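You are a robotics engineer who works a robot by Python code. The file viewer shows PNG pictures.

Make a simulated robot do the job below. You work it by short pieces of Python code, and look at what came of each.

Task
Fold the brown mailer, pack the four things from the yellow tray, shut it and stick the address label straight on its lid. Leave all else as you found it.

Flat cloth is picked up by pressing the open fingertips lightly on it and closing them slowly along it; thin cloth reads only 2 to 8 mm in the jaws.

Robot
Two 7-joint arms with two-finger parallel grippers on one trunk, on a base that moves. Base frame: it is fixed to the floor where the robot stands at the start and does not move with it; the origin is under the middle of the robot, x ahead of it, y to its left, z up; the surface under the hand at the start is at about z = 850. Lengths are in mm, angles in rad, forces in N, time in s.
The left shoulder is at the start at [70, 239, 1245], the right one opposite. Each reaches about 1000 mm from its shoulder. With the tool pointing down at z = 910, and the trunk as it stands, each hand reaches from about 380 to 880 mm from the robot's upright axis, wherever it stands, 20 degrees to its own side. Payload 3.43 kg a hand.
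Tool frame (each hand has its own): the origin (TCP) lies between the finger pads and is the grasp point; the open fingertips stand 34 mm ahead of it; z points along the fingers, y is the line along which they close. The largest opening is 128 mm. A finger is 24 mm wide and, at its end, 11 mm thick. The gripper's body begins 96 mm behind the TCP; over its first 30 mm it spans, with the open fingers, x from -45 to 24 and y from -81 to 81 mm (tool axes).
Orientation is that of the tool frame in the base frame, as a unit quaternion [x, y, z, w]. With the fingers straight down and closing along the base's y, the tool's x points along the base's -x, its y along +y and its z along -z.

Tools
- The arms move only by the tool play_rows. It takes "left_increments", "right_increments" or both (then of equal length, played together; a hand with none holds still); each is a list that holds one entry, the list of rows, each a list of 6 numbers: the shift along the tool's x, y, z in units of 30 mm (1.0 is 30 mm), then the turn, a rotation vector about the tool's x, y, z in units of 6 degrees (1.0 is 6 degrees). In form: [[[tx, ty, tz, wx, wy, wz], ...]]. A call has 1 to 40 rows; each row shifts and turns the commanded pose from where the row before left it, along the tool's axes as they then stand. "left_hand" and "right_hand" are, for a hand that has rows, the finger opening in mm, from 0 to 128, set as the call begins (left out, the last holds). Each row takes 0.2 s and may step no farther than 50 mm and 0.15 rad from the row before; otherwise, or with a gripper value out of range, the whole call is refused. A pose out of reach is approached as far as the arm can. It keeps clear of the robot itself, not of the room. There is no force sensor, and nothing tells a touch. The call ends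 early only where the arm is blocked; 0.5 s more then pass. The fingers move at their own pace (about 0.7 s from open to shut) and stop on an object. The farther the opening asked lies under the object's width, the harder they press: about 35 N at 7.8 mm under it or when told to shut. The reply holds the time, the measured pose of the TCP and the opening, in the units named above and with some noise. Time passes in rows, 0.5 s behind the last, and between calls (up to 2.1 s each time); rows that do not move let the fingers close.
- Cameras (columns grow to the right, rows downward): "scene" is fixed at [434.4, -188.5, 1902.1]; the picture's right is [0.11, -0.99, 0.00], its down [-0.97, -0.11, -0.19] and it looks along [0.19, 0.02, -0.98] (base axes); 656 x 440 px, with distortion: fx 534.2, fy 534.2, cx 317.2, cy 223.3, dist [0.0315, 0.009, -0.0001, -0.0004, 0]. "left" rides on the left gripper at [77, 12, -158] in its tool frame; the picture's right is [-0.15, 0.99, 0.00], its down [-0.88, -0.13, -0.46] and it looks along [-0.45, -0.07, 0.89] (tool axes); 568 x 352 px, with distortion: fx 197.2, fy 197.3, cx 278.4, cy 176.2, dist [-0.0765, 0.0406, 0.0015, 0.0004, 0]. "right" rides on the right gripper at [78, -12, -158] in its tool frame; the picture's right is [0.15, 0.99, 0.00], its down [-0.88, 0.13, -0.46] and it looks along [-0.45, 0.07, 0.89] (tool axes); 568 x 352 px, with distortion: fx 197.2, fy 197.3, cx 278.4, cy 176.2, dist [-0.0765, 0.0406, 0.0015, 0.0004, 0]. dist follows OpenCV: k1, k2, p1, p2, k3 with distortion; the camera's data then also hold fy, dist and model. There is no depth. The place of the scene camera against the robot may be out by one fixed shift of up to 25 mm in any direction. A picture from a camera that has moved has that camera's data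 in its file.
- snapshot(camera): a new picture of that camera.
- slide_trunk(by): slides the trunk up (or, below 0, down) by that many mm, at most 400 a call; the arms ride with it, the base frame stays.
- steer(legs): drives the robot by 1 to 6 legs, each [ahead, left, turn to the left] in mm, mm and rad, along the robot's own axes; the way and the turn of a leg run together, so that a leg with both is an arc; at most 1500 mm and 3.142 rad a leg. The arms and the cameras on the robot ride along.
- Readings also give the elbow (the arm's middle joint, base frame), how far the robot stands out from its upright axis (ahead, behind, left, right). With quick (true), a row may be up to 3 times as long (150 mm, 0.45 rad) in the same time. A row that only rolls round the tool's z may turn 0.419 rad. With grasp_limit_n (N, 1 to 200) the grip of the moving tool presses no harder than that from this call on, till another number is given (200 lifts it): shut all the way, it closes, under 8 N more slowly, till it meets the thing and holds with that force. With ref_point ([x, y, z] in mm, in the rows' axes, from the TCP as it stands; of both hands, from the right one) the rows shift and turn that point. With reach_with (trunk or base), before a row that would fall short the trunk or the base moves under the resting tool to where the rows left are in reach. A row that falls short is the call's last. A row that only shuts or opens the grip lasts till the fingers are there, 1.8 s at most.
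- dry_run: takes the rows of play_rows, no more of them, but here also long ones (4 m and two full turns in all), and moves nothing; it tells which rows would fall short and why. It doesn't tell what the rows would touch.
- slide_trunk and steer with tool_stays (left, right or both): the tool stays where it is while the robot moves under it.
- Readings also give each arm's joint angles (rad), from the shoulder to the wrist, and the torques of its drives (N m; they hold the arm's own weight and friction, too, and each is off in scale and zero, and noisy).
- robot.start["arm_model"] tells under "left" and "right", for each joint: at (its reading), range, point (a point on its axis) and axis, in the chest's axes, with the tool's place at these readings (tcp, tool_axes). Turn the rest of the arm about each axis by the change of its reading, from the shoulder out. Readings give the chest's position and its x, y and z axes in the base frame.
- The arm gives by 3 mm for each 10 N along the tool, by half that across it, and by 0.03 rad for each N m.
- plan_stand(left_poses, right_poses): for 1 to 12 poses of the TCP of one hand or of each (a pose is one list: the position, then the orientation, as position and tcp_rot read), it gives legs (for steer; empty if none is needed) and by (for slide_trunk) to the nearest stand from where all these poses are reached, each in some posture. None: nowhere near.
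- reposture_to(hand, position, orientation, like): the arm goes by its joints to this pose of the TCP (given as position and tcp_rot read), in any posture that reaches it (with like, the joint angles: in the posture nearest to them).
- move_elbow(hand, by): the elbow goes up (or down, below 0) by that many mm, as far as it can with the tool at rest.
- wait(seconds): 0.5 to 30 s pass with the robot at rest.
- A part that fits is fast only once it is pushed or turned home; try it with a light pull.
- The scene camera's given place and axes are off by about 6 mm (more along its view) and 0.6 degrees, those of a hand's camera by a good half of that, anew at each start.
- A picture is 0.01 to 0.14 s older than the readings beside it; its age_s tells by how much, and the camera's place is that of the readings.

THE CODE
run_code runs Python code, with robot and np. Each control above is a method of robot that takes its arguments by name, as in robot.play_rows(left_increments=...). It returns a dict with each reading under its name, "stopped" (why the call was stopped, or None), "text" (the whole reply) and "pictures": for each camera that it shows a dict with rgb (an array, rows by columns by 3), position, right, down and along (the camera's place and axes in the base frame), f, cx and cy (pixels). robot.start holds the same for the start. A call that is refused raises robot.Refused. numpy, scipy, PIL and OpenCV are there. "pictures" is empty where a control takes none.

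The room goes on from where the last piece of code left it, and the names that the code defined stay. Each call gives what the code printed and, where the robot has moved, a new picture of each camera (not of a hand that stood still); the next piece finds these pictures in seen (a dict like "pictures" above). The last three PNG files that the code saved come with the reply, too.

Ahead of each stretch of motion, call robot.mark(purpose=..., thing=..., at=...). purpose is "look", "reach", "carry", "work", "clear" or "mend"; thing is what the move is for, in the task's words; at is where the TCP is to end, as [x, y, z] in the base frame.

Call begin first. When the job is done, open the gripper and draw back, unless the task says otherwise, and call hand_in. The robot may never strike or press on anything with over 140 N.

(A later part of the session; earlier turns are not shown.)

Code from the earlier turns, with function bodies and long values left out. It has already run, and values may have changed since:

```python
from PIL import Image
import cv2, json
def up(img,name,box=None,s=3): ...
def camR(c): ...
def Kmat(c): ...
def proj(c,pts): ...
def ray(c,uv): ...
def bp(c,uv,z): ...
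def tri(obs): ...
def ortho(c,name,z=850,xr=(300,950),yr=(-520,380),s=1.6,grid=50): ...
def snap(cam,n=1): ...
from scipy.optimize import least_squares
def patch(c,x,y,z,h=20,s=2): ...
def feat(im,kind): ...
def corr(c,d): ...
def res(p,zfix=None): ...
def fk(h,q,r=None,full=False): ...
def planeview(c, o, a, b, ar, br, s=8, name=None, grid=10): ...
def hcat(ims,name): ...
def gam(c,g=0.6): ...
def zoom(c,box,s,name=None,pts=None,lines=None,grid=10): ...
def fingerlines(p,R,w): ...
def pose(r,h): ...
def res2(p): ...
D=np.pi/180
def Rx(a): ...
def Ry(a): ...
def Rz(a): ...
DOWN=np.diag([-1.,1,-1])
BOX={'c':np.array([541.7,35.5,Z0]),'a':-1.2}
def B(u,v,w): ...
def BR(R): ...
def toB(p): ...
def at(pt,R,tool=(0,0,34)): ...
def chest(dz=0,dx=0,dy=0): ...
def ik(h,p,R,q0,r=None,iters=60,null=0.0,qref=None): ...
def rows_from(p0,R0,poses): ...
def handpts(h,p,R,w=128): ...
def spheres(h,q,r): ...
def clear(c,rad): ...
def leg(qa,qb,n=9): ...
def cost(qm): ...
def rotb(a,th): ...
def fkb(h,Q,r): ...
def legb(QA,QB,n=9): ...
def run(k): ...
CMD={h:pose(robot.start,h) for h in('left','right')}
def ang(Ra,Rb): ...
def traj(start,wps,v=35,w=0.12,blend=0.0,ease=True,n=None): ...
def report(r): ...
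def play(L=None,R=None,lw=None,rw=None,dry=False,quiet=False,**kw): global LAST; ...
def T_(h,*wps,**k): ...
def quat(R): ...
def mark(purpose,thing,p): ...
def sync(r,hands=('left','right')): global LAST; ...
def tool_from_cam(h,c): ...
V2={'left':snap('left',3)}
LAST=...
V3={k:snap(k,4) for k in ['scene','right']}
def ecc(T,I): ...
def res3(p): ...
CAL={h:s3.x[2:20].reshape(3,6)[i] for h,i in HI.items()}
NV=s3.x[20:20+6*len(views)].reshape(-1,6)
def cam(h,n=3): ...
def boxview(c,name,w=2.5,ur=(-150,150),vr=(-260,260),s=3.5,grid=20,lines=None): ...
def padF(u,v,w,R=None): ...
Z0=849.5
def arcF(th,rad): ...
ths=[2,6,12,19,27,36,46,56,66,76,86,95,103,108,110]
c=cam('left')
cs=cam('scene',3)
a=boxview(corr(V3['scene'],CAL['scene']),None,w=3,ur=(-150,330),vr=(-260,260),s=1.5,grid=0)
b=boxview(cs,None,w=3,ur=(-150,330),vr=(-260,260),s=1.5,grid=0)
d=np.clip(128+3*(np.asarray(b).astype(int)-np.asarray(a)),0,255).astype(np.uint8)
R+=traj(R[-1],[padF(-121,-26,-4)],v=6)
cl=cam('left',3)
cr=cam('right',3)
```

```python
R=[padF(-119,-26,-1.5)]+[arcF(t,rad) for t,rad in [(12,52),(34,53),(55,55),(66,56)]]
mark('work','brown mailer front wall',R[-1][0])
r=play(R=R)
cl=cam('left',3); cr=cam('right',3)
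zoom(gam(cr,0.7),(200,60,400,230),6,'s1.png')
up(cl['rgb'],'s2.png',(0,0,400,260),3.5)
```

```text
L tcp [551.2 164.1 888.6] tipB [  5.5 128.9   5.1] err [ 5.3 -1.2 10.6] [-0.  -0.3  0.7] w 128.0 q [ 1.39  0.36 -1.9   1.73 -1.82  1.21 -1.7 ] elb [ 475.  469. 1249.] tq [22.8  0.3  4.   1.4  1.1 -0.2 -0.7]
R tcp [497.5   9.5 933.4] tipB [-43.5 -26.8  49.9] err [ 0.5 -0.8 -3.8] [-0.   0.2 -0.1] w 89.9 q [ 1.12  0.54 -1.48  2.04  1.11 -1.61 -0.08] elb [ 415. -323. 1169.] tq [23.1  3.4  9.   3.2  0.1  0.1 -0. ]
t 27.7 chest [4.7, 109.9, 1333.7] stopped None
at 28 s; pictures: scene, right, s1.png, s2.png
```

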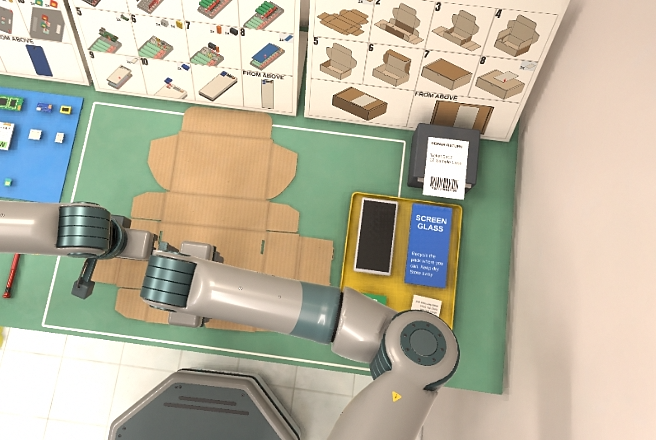

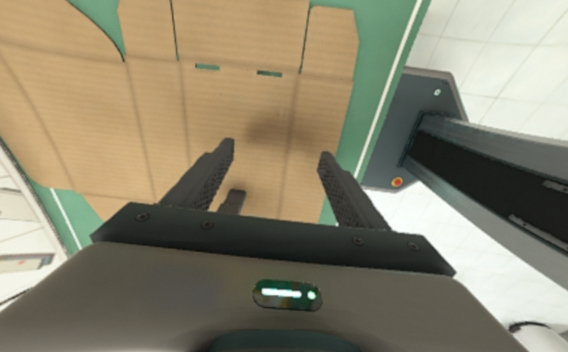

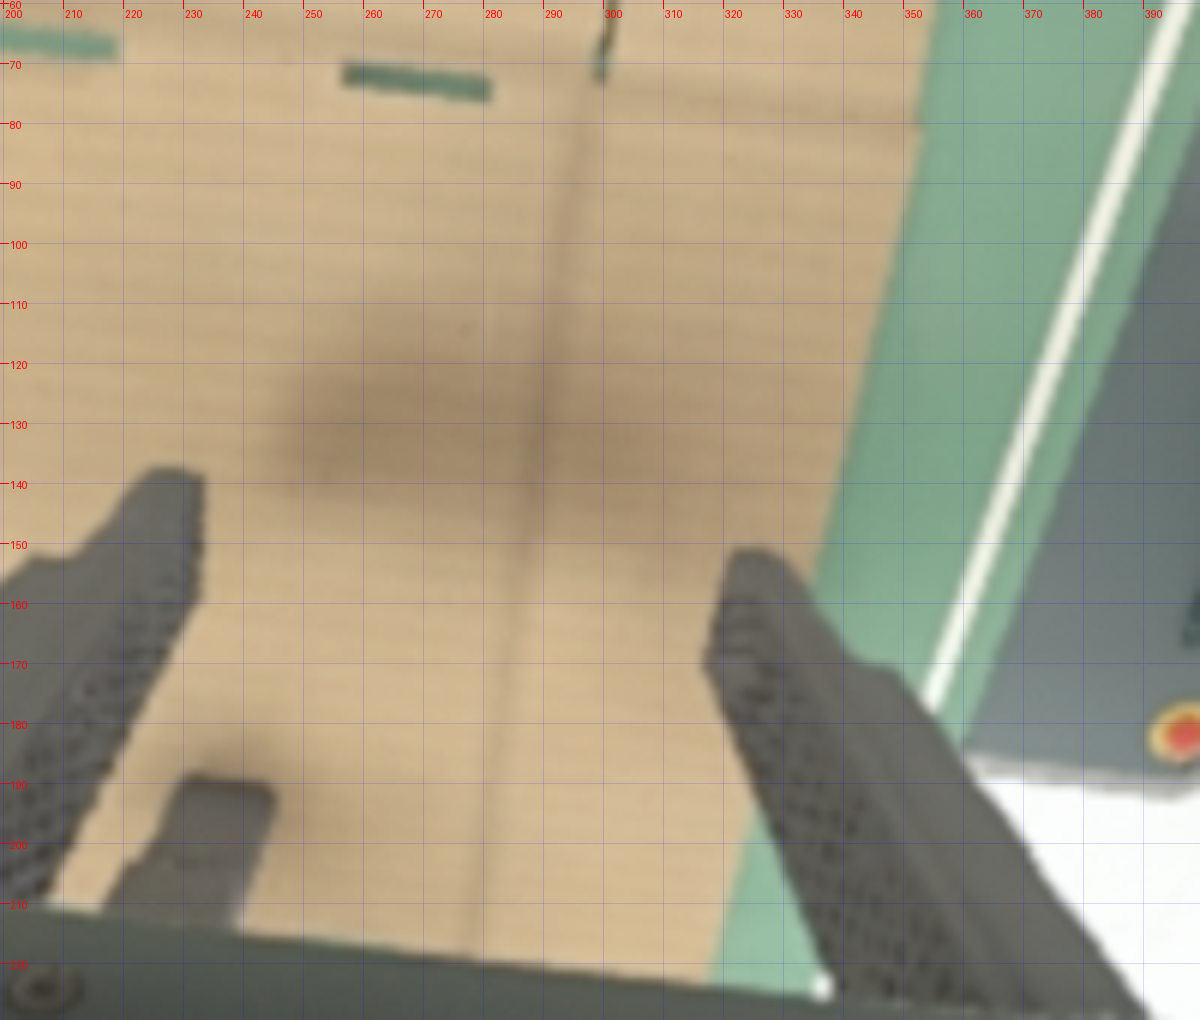

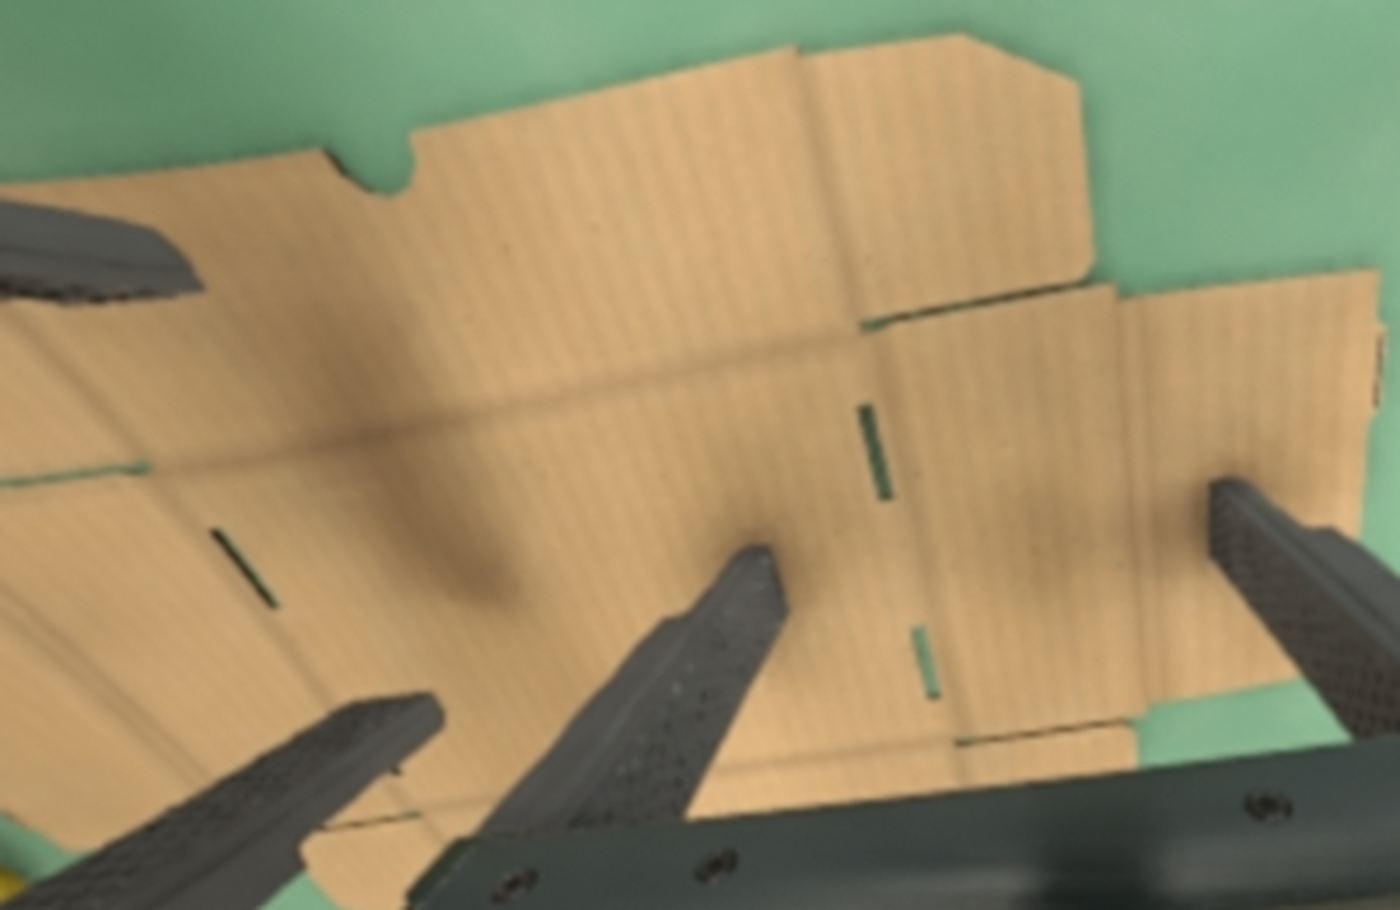

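```python
# blank outline / marks in the box frame, for pose fitting against a template
TEMPL=[(corr(V2['left'],CAL['left']+NV[5]),dict(c=np.array([543.2,35.3,848.5]),a=-1.2)),(corr(V3['right'],CAL['right']+NV[6]),dict(c=np.array([543.2,35.3,848.5]),a=-1.2))]
def slots(c,guess=None,show=False):
    out=[]
    for su in(-1,1):
        for sv in(-1,1):
            p=B(35*su,101.5*sv,3); im=np.asarray(planeview(c,p,Rz(BOX['a'])[:,1],Rz(BOX['a'])[:,0],(-20,20),(-32,32),3,None,0)).astype(float)
            f=(im[...,0]-im[...,1])/(im.sum(2)+1); bg=np.median(f)
            T=np.zeros((108,36),np.float32); T[12:96,11:25]=-1; T=cv2.GaussianBlur(T,(0,0),3)
            m=cv2.matchTemplate(f.astype(np.float32),T,cv2.TM_CCOEFF_NORMED); i,j=np.unravel_index(m.argmax(),m.shape)
            du=(i+53.5)/3-32; dv=(j+17.5)/3-20
            if m.max()>0.8: out.append(((35*su,101.5*sv),B(35*su+du,101.5*sv+dv,3)[:2],round(float(m.max()),2)))
    return out
def fitbox(obs,setit=True):
    def f(x): return np.concatenate([x[:2]+Rz(x[2])[:2,:2]@np.array(o[0])-o[1] for o in obs])
    s=least_squares(f,[BOX['c'][0],BOX['c'][1],BOX['a']]); print('box',s.x.round(2),'res',s.fun.round(1))
    if setit: BOX['c']=np.r_[s.x[:2],Z0]; BOX['a']=s.x[2]
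cl=cam('left',4); cr=cam('right',4); cs=cam('scene',3)
o=slots(cl)+slots(cr); print(o); fitbox(o)
ortho(cs,'o1.png',Z0,(330,900),(-480,420),1.7,50)
print(tool_from_cam('left',snap('left',4))[0]-CMD['left'][0],tool_from_cam('right',snap('right',4))[0]-CMD['right'][0])
for al in (25,35):
    Rh=BR(Ry(-al)@Rz(90)@DOWN)
    play(R=T_('right',at(B(-140,-26,40),Rh,(0,45,34)),at(B(-132,-26,-16),Rh,(0,45,34))),dry=True)
```

```text
[((-35, -101.5), array([519.617, -63.895]), 0.93), ((-35, 101.5), array([516.821, 136.875]), 0.95), ((35, 101.5), array([586.195, 138.089]), 0.97), ((-35, -101.5), array([519.541, -67.56 ]), 0.96), ((35, -101.5), array([589.914, -66.367]), 0.97)]
box [553.13  35.83   0.82] res [-0.  -2.3 -0.1 -0.1  0.5 -0.3  0.   1.4 -0.3  1.2]
[ 4.174 -1.166  8.511] [ 1.005 -0.279 -3.584]
7 rows: every row is in reach
8 rows: every row is in reach
at 28 s; pictures: scene, o1.png
```

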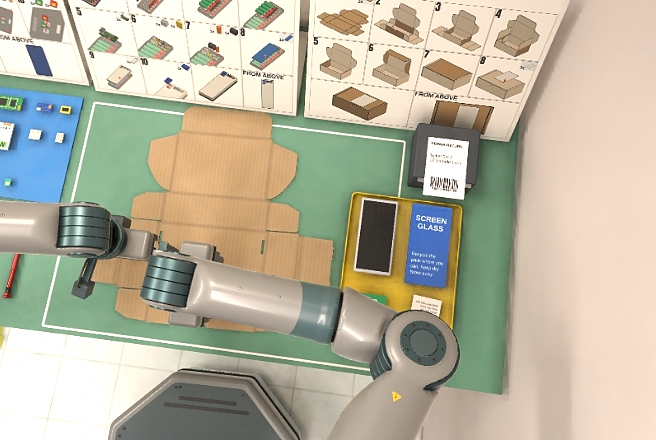

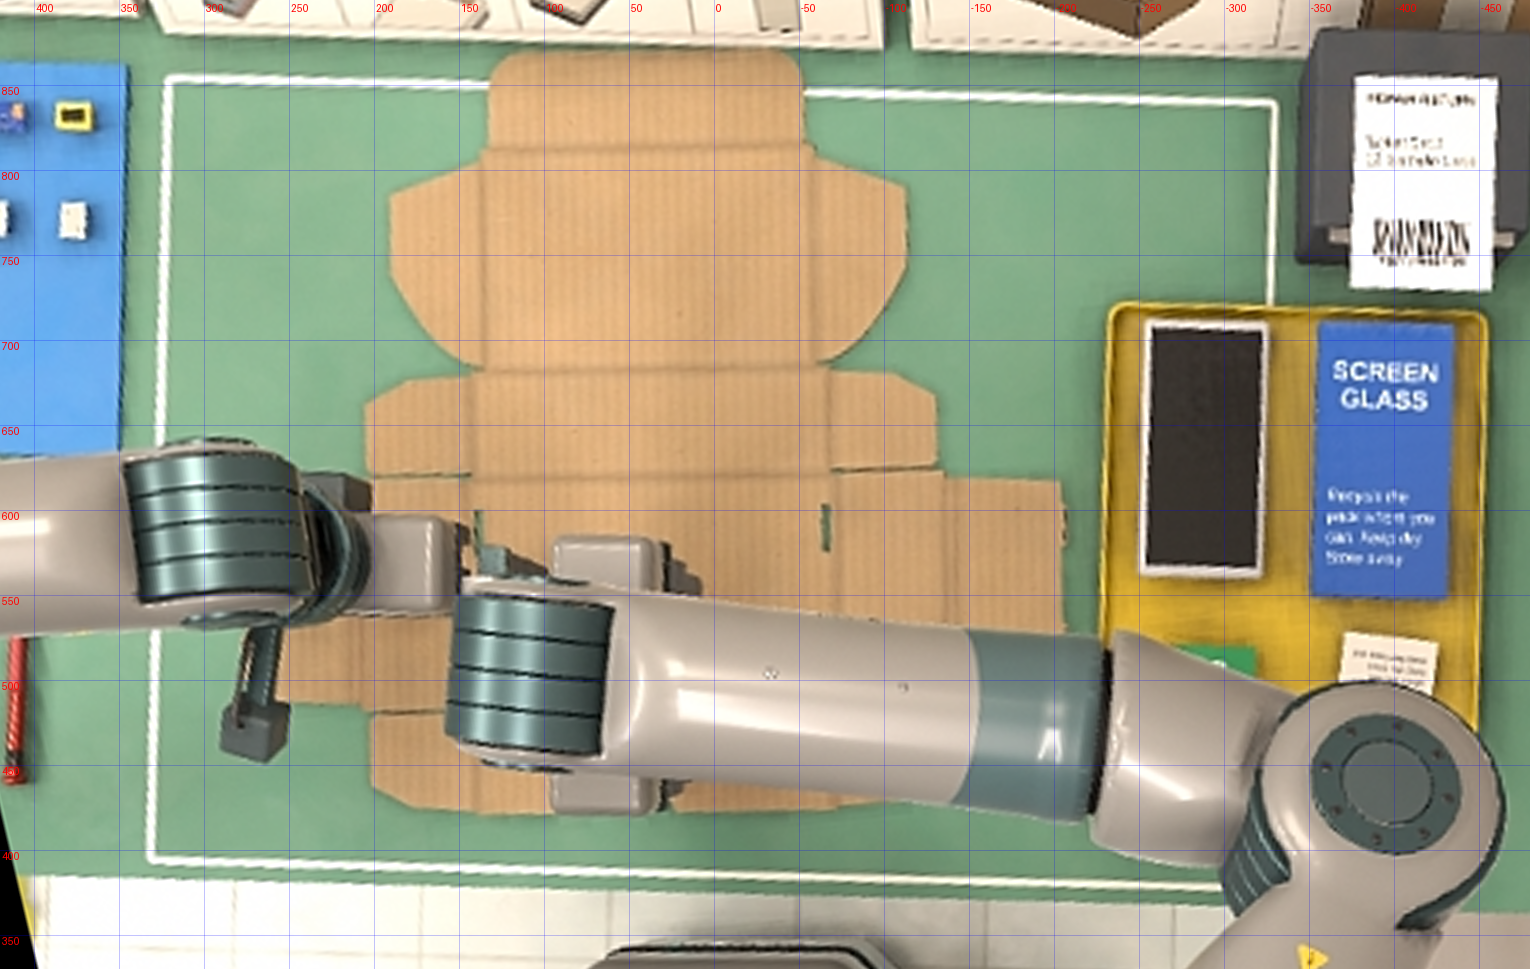

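```python
OLD=dict(BOX); BOX=dict(c=np.array([480.,55,Z0]),a=-1.2)
for al in (25,32):
    Rh=BR(Ry(-al)@Rz(90)@DOWN); tr=T_('right',at(B(-140,-26,40),Rh,(0,45,34)),at(B(-128,-26,-16),Rh,(0,45,34)))
    play(R=tr,dry=True)
    q=np.array(LAST['right_joint angles'])
    for p,R in tr: q,e,el=ik('right',p,R,q,LAST)
    print(q,e,el,fk('right',q,LAST,True)[2][5])
BOX=OLD
```

```text
7 rows: every row is in reach
[ 0.938  0.45  -1.807  2.38   0.404 -1.82   0.35 ] 1.2009096402811388e-08 [ 387.166 -286.916 1091.819] [ 278.215   33.178 1097.249]
8 rows: right hand would fall short: row 5 (row 5: joint 4 at its end (1 is at the shoulder); short by 4.0 mm and 0.017 rad; another posture of the arm reaches the last pose; with reach_with the robot looks for a place from which the rows are in reach)
[ 0.939  0.412 -1.915  2.409  0.244 -1.901  0.419] 1.2148478252563289e-08 [ 389.666 -272.59  1086.295] [ 246.625   33.84  1086.351]
at 28 s; pictures: scene
```

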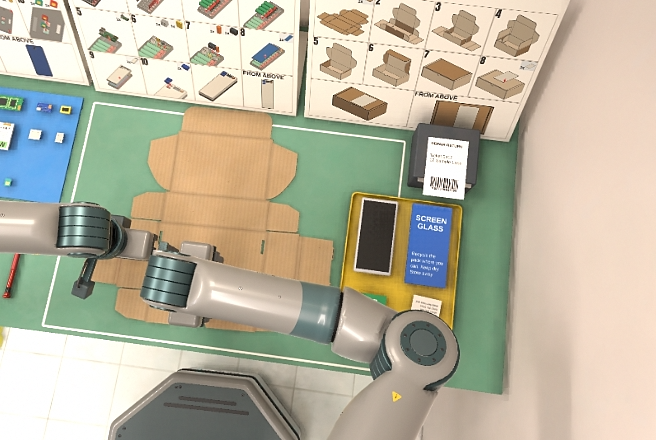

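```python
mark('carry','brown mailer',CMD['left'][0]+np.array([-80,18,0]))
b0=np.array(LAST['robot x, y, heading'])
r=robot.steer(legs=[[-80,18,0]]); LAST=r; print(r['robot x, y, heading'],b0,r['stopped'])
for h in CMD: CMD[h]=(CMD[h][0]+np.array([-80,18,0]),CMD[h][1])
report(r)
BOX['c']=BOX['c']+np.array([-72,16,0])
cl=cam('left',4); cr=cam('right',4); cs=cam('scene',3)
o=slots(cl)+slots(cr); print(o)
if len(o)>=2: fitbox(o)
print(tool_from_cam('left',snap('left',4))[0]-CMD['left'][0],tool_from_cam('right',snap('right',4))[0]-CMD['right'][0])
boxview(cr,'o2.png',w=3,ur=(-165,135),vr=(-200,60),s=4,grid=10)
```

```text
[-22.7, 116.5, 0.002] [  3.1   112.1     0.002] stopped in leg 1: the robot was blocked; the commanded pose is now the measured one
L tcp [529.  166.8 890.9] tipB [-21.8 131.2   7.4] err [ 63.1 -16.5  12.9] [-0.1 -0.8  0.3] w 128.1 q [ 1.4   0.35 -1.9   1.73 -1.82  1.22 -1.7 ] elb [ 454.  473. 1253.] tq [39.   0.6  9.2  1.2  0.2 -0.1 -0.3]
R tcp [474.5  17.  933.5] tipB [-77.2 -17.7  50. ] err [ 57.5 -11.3  -3.7] [ 0.1  0.2 -0.2] w 89.9 q [ 1.12  0.54 -1.48  2.04  1.11 -1.61 -0.08] elb [ 394. -313. 1169.] tq [22.   4.1  8.5  3.7  0.2  0.4 -0. ]
t 29.7 chest [-18.3, 114.4, 1332.5] stopped stopped in leg 1: the robot was blocked; the commanded pose is now the measured one
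[((35, -101.5), array([507.272, -62.811]), 0.93)]
[ 63.469 -15.496  12.842] [ 58.699 -11.448  -4.071]
at 30 s; pictures: scene, right, left, o2.png
```

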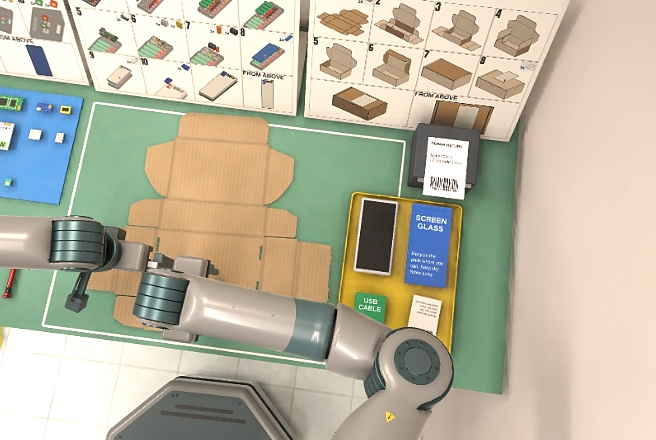

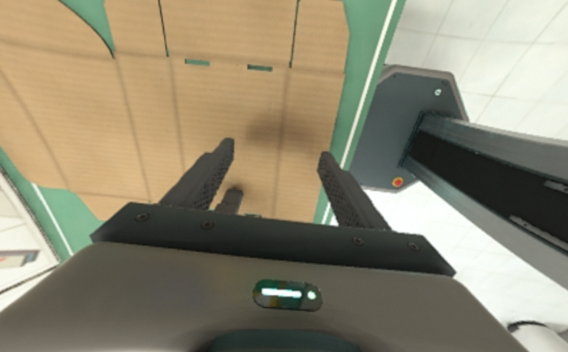

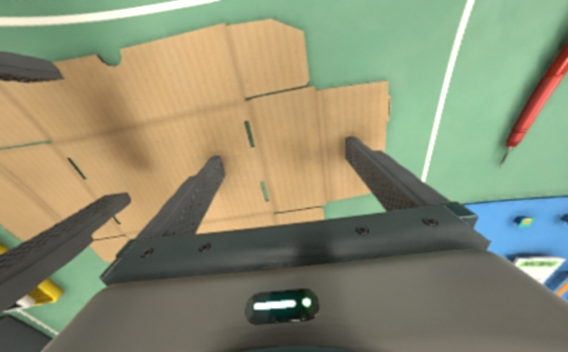

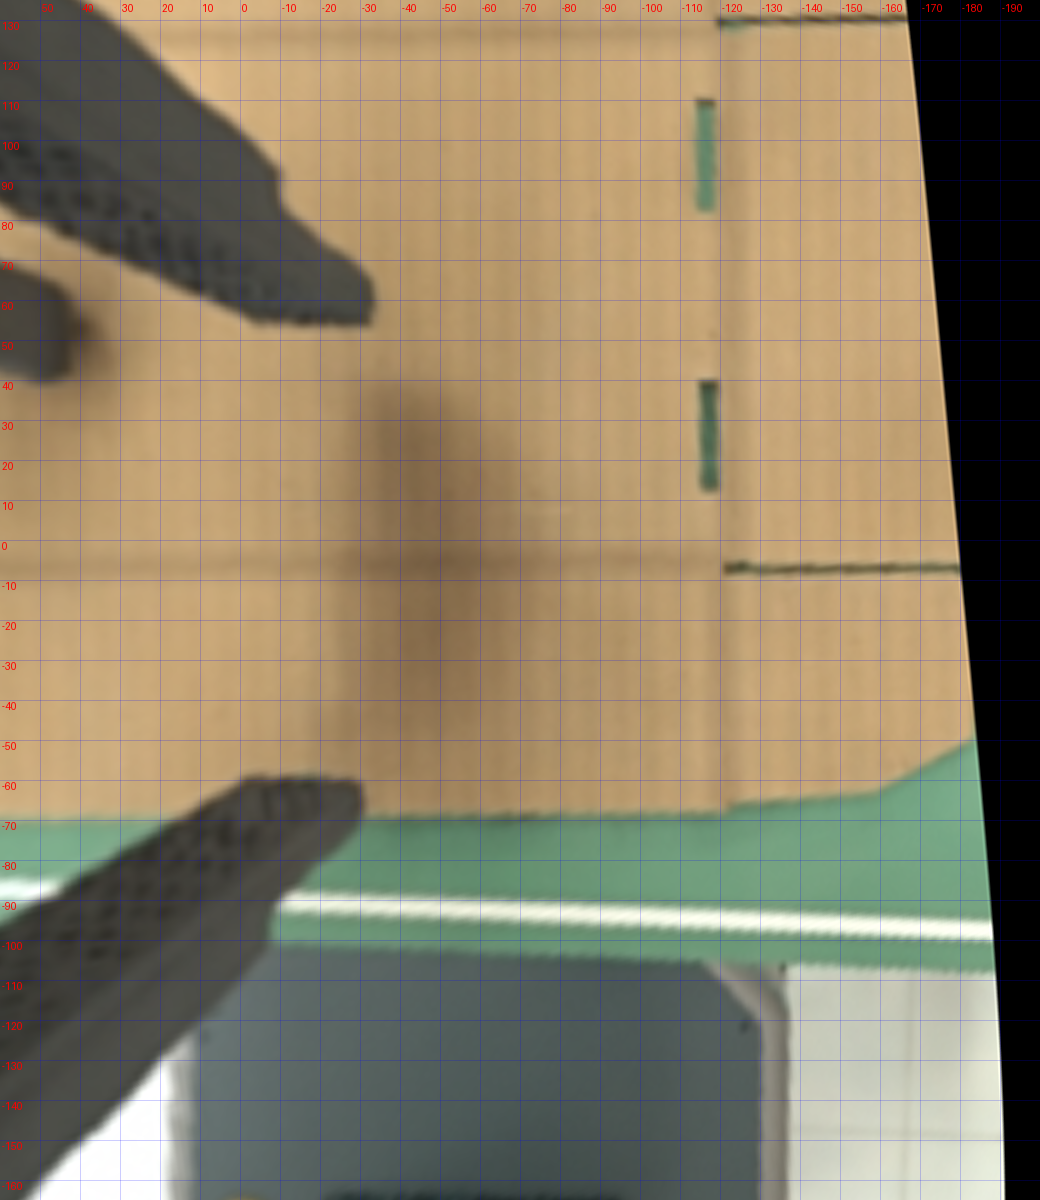

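```python
def meas(h,n=5): return tool_from_cam(h,snap(h,n))
for h in CMD: CMD[h]=meas(h)
BOX['c']=np.array([541.,37.5,Z0]); o=slots(cl)+slots(cr); fitbox(o)
L1=at(B(0,130,-2.5),BR(DOWN)); L0=at(B(0,130,6),BR(DOWN))
BOX=dict(c=np.array([475.,56,Z0]),a=-1.4)
L2=at(B(0,130,-2.5),BR(DOWN))
RH=BR(Ry(-25)@Rz(90)@DOWN)
L=T_('left',L0,L1+(5,),v=12); L+=[L[-1]]; L+=traj(L[-1],[L2],v=12)
Rr=traj(CMD['right'],[at(B(-142,-26,30),RH,(0,45.5,34))],n=len(L))
play(L=L,R=Rr,dry=True)
mark('carry','brown mailer',L2[0])
r=play(L=L,R=Rr)
cl=cam('left',4); cr=cam('right',4)
o=slots(cl)+slots(cr); print(o)
if len(o)>=2: fitbox(o)
print(meas('left')[0]-CMD['left'][0],meas('right')[0]-CMD['right'][0])
boxview(cr,'o2.png',w=3,ur=(-185,100),vr=(-200,60),s=4,grid=10)
```

```text
box [539.88  38.03   1.8 ] res [ 0.5 -1.5 -0.3  0.1  0.7  0.3 -0.6  0.5 -0.2  0.7]
12 rows: every row is in reach
L tcp [480.4 185.7 887. ] tipB [  2.3 129.8   3.5] err [ 2.2 -0.3  6. ] [-0.  -0.1  0.1] w 127.7 q [ 1.38  0.41 -1.92  1.88 -1.89  1.23 -1.6 ] elb [ 439.  500. 1249.] tq [24.6  2.1  5.5  2.2  1.8  0.2 -0.2]
R tcp [357.3  31.1 930.6] tipB [-103.   -27.6   50.1] err [-2.  -1.7  1.1] [0.2 0.6 0.1] w 89.9 q [ 1.03  0.44 -1.77  2.48  0.53 -1.9   0.4 ] elb [ 385. -279. 1121.] tq [18.3  2.8  6.9  5.6 -0.1 -0.1  0.1]
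t 33.1 chest [-18.4, 115.9, 1334.1] stopped None
[((-35, 101.5), array([456.153, 151.156]), 0.87), ((35, 101.5), array([526.254, 154.444]), 0.92)]
box [495.96  51.41   2.69] res [ 0.1  0.  -0.1 -0. ]
[ 2.579 -0.348  4.681] [ 0.189 -0.217  3.507]
at 33 s; pictures: scene, right, left, o2.png
```

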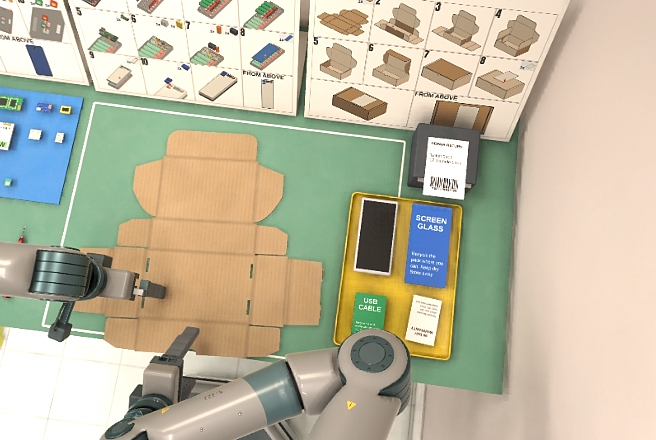

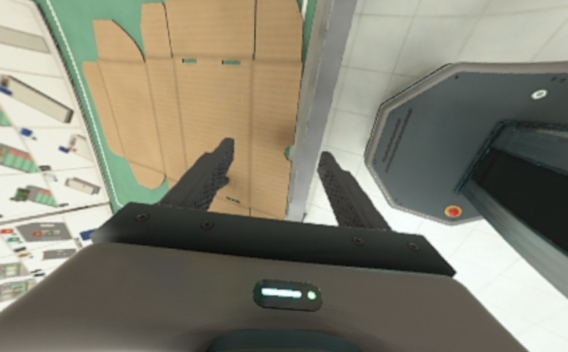

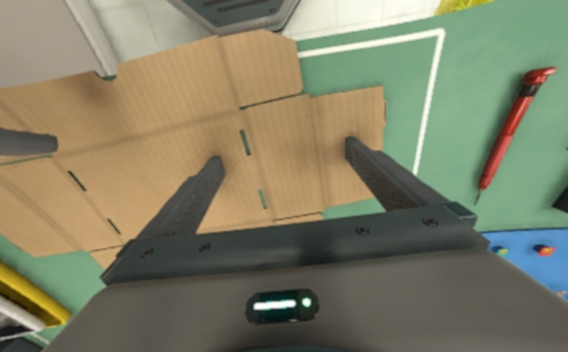

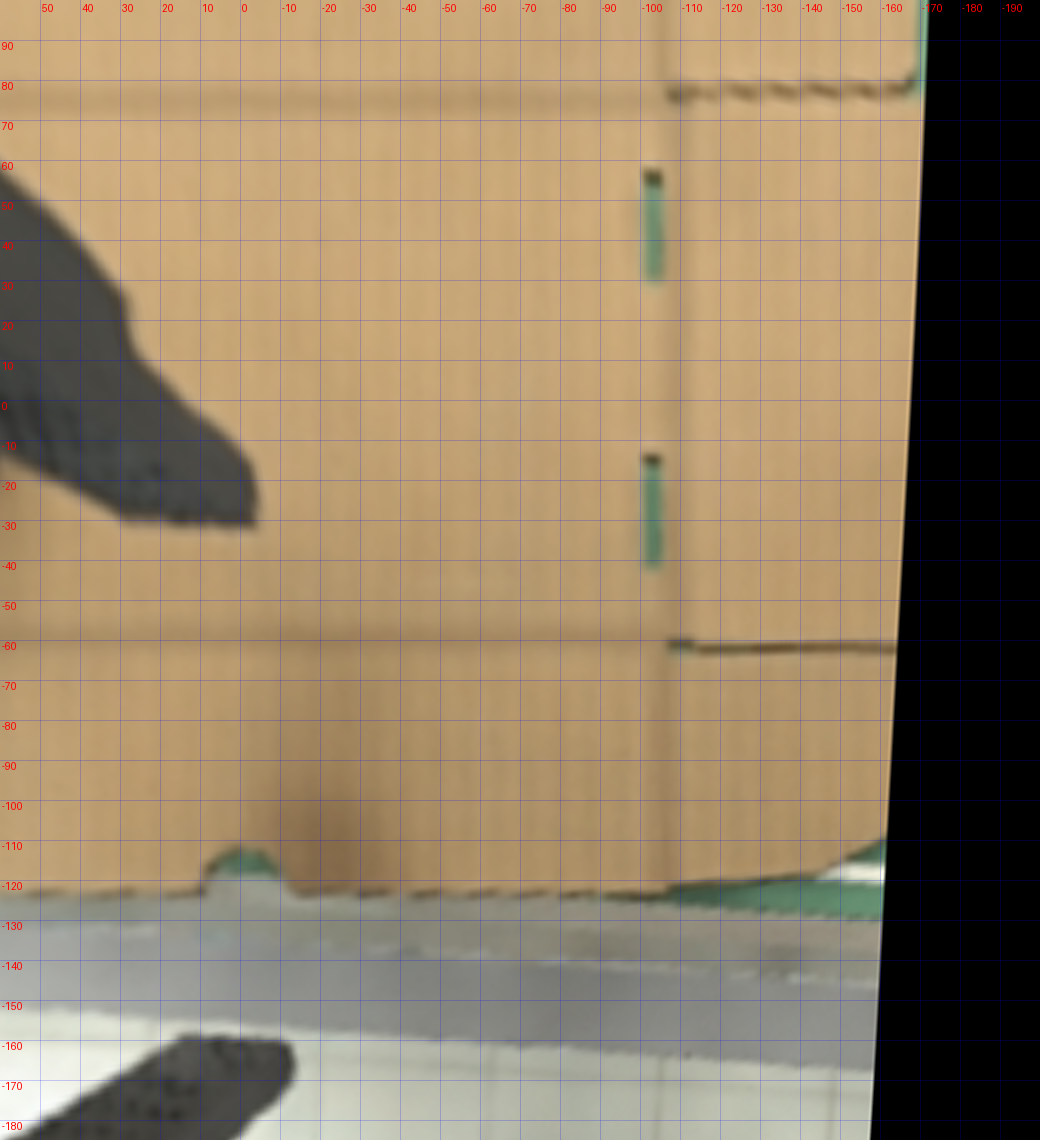

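```python
BOX['c']=B(7,0,0); o=slots(cl)+slots(cr); print(o); fitbox(o)
cs=cam('scene',3)
ortho(cs,'o1.png',Z0,(300,900),(-480,420),1.7,50)
boxview(cl,'o2.png',w=3,ur=(-165,100),vr=(-60,260),s=4,grid=10)
up(cr['rgb'],'s1.png',(200,0,420,230),5)
print(toB(meas('left')[0]))
```

```text
[((-35, -101.5), array([467.754, -48.02 ]), 0.91), ((-35, 101.5), array([458.747, 151.11 ]), 0.96), ((35, -101.5), array([536.995, -44.438]), 0.91), ((35, 101.5), array([527.655, 154.676]), 0.97), ((-35, -101.5), array([471.984, -52.827]), 0.97), ((-35, 101.5), array([462.456, 150.283]), 0.9), ((35, -101.5), array([542.921, -49.833]), 0.96)]
box [499.75  52.02   2.95] res [ 2.3 -3.1  0.8  0.5  2.9 -3.1  1.8  0.5 -2.   1.7 -2.9  1.3 -3.   2.3]
[-12.085 134.397  36.181]
at 33 s; pictures: o1.png, o2.png, s1.png
```

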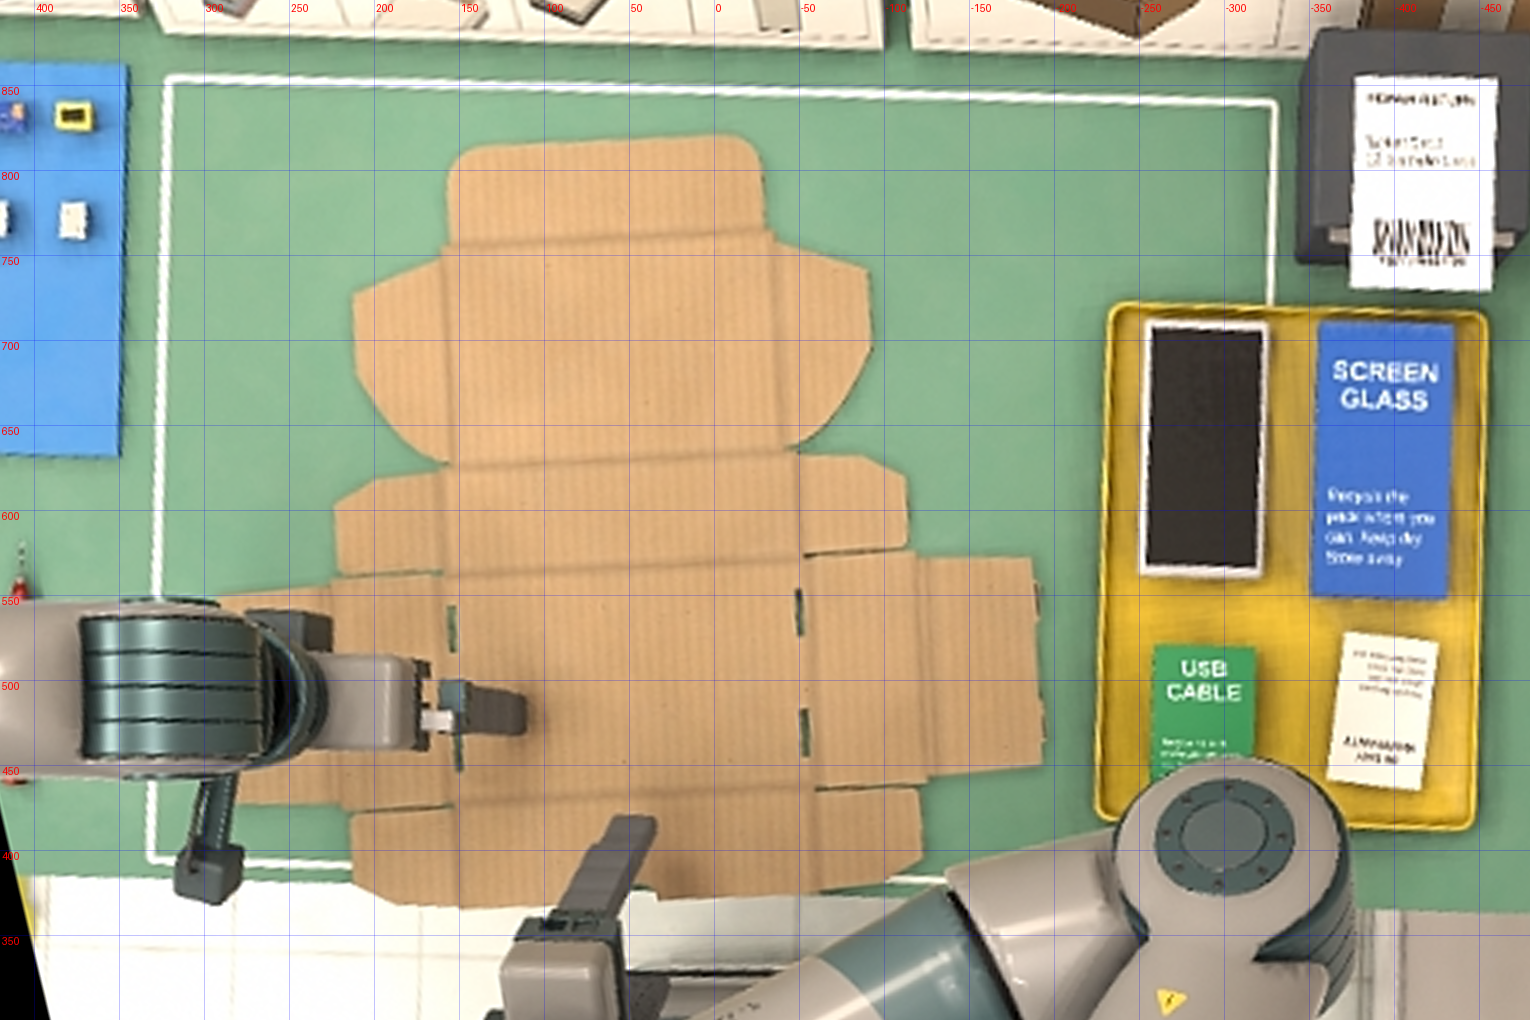

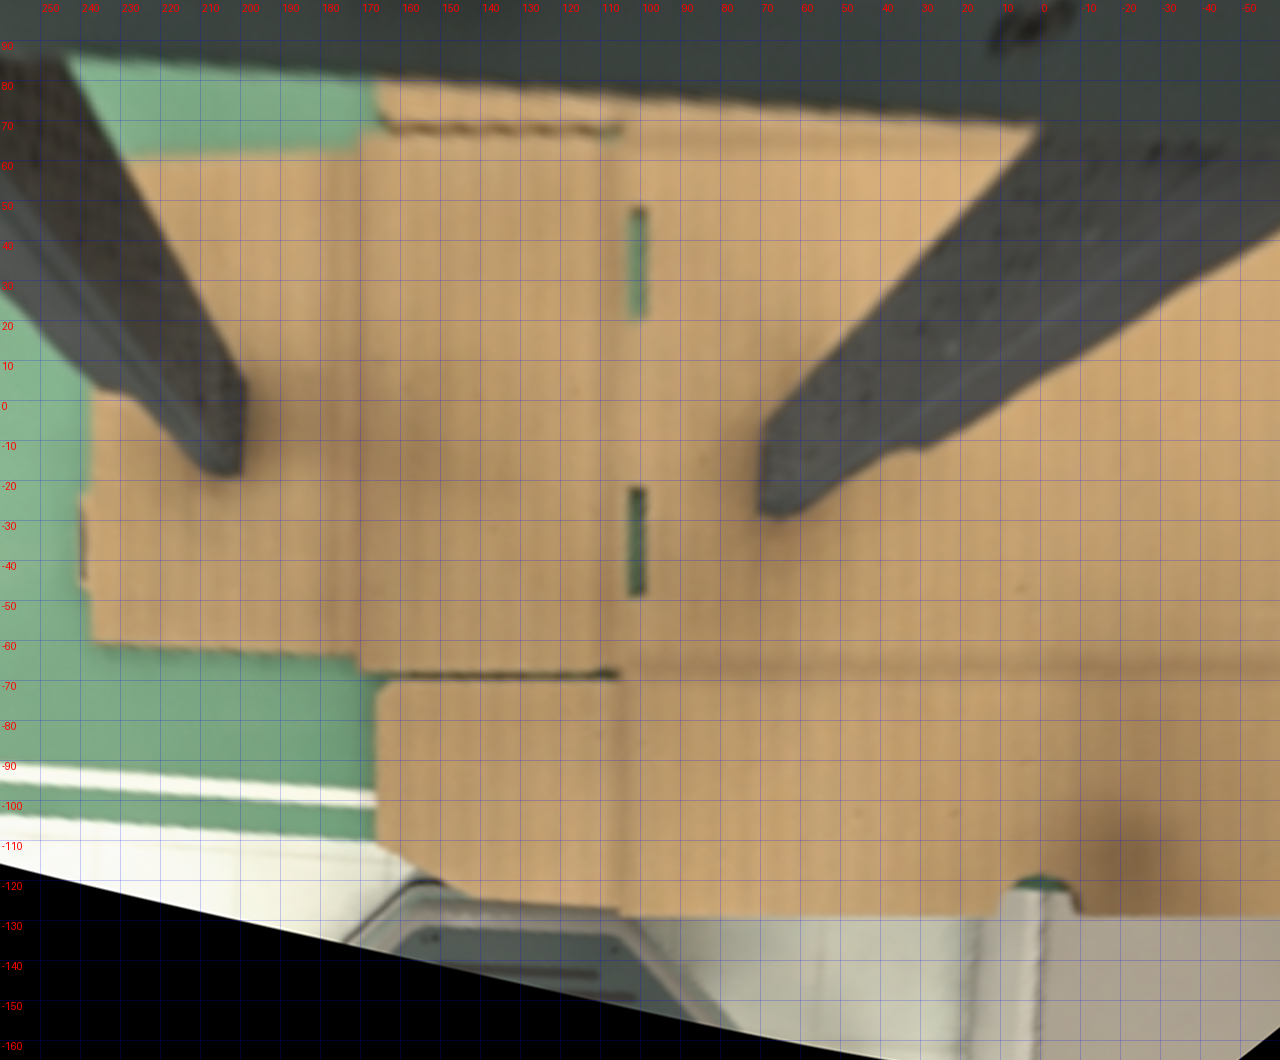

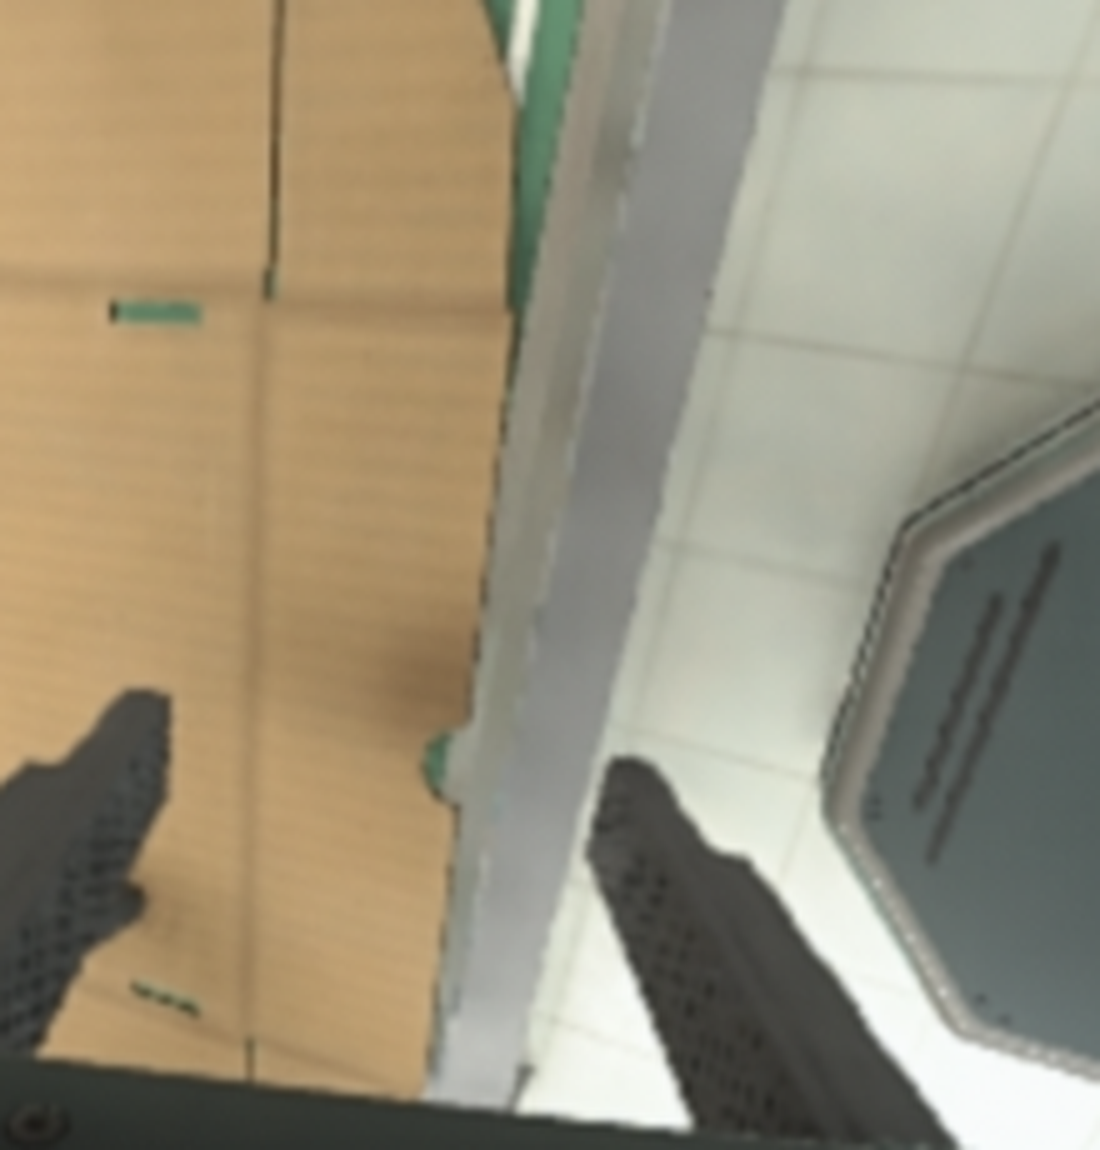

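```python
L2=(CMD['left'][0]+np.array([-28,0,-1.5]),Rz(-3)@CMD['left'][1])
mark('carry','brown mailer',L2[0])
r=play(L=T_('left',L2,v=10))
BOX['c']=B(-19,0,0)
cl=cam('left',4); cr=cam('right',4)
o=slots(cl)+slots(cr); print(o); fitbox(o)
print(meas('left')[0]-CMD['left'][0],meas('right')[0]-CMD['right'][0])
boxview(cl,'o2.png',w=3,ur=(-165,100),vr=(-60,260),s=4,grid=10)
up(cr['rgb'],'s1.png',(200,0,420,230),5)
```

```text
L tcp [455.1 186.6 886.6] tipB [-37.5 136.6   3.1] err [4.9 0.6 7.1] [-0.1 -0.3  0.3] w 127.7 q [ 1.38  0.42 -1.94  1.96 -1.93  1.24 -1.57] elb [ 439.  501. 1244.] tq [20.1 -0.6  4.3  2.5  2.4 -0.2 -0. ]
R tcp [358.   31.1 931.1] tipB [-128.6  -14.5   50.6] err [-1.3 -1.7  1.6] [0.2 0.6 0.1] w 89.9 q [ 1.03  0.44 -1.77  2.48  0.53 -1.9   0.41] elb [ 385. -279. 1121.] tq [18.1  4.2  6.3  5.6 -0.1  0.   0. ]
t 34.4 chest [-18.6, 116.3, 1334.1] stopped None
[((-35, 101.5), array([437.752, 150.621]), 0.96), ((35, 101.5), array([507.378, 153.211]), 0.97), ((-35, -101.5), array([447.315, -54.158]), 0.97), ((-35, 101.5), array([439.17 , 149.025]), 0.89), ((35, -101.5), array([517.939, -51.516]), 0.96)]
box [477.84  49.48   2.64] res [ 0.5 -1.4  0.8 -0.7  0.2  0.6 -1.   0.2 -0.5  1.2]
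[ 4.936 -0.918  8.001] [-0.711 -1.508  3.069]
at 34 s; pictures: scene, left, o2.png, s1.png
```

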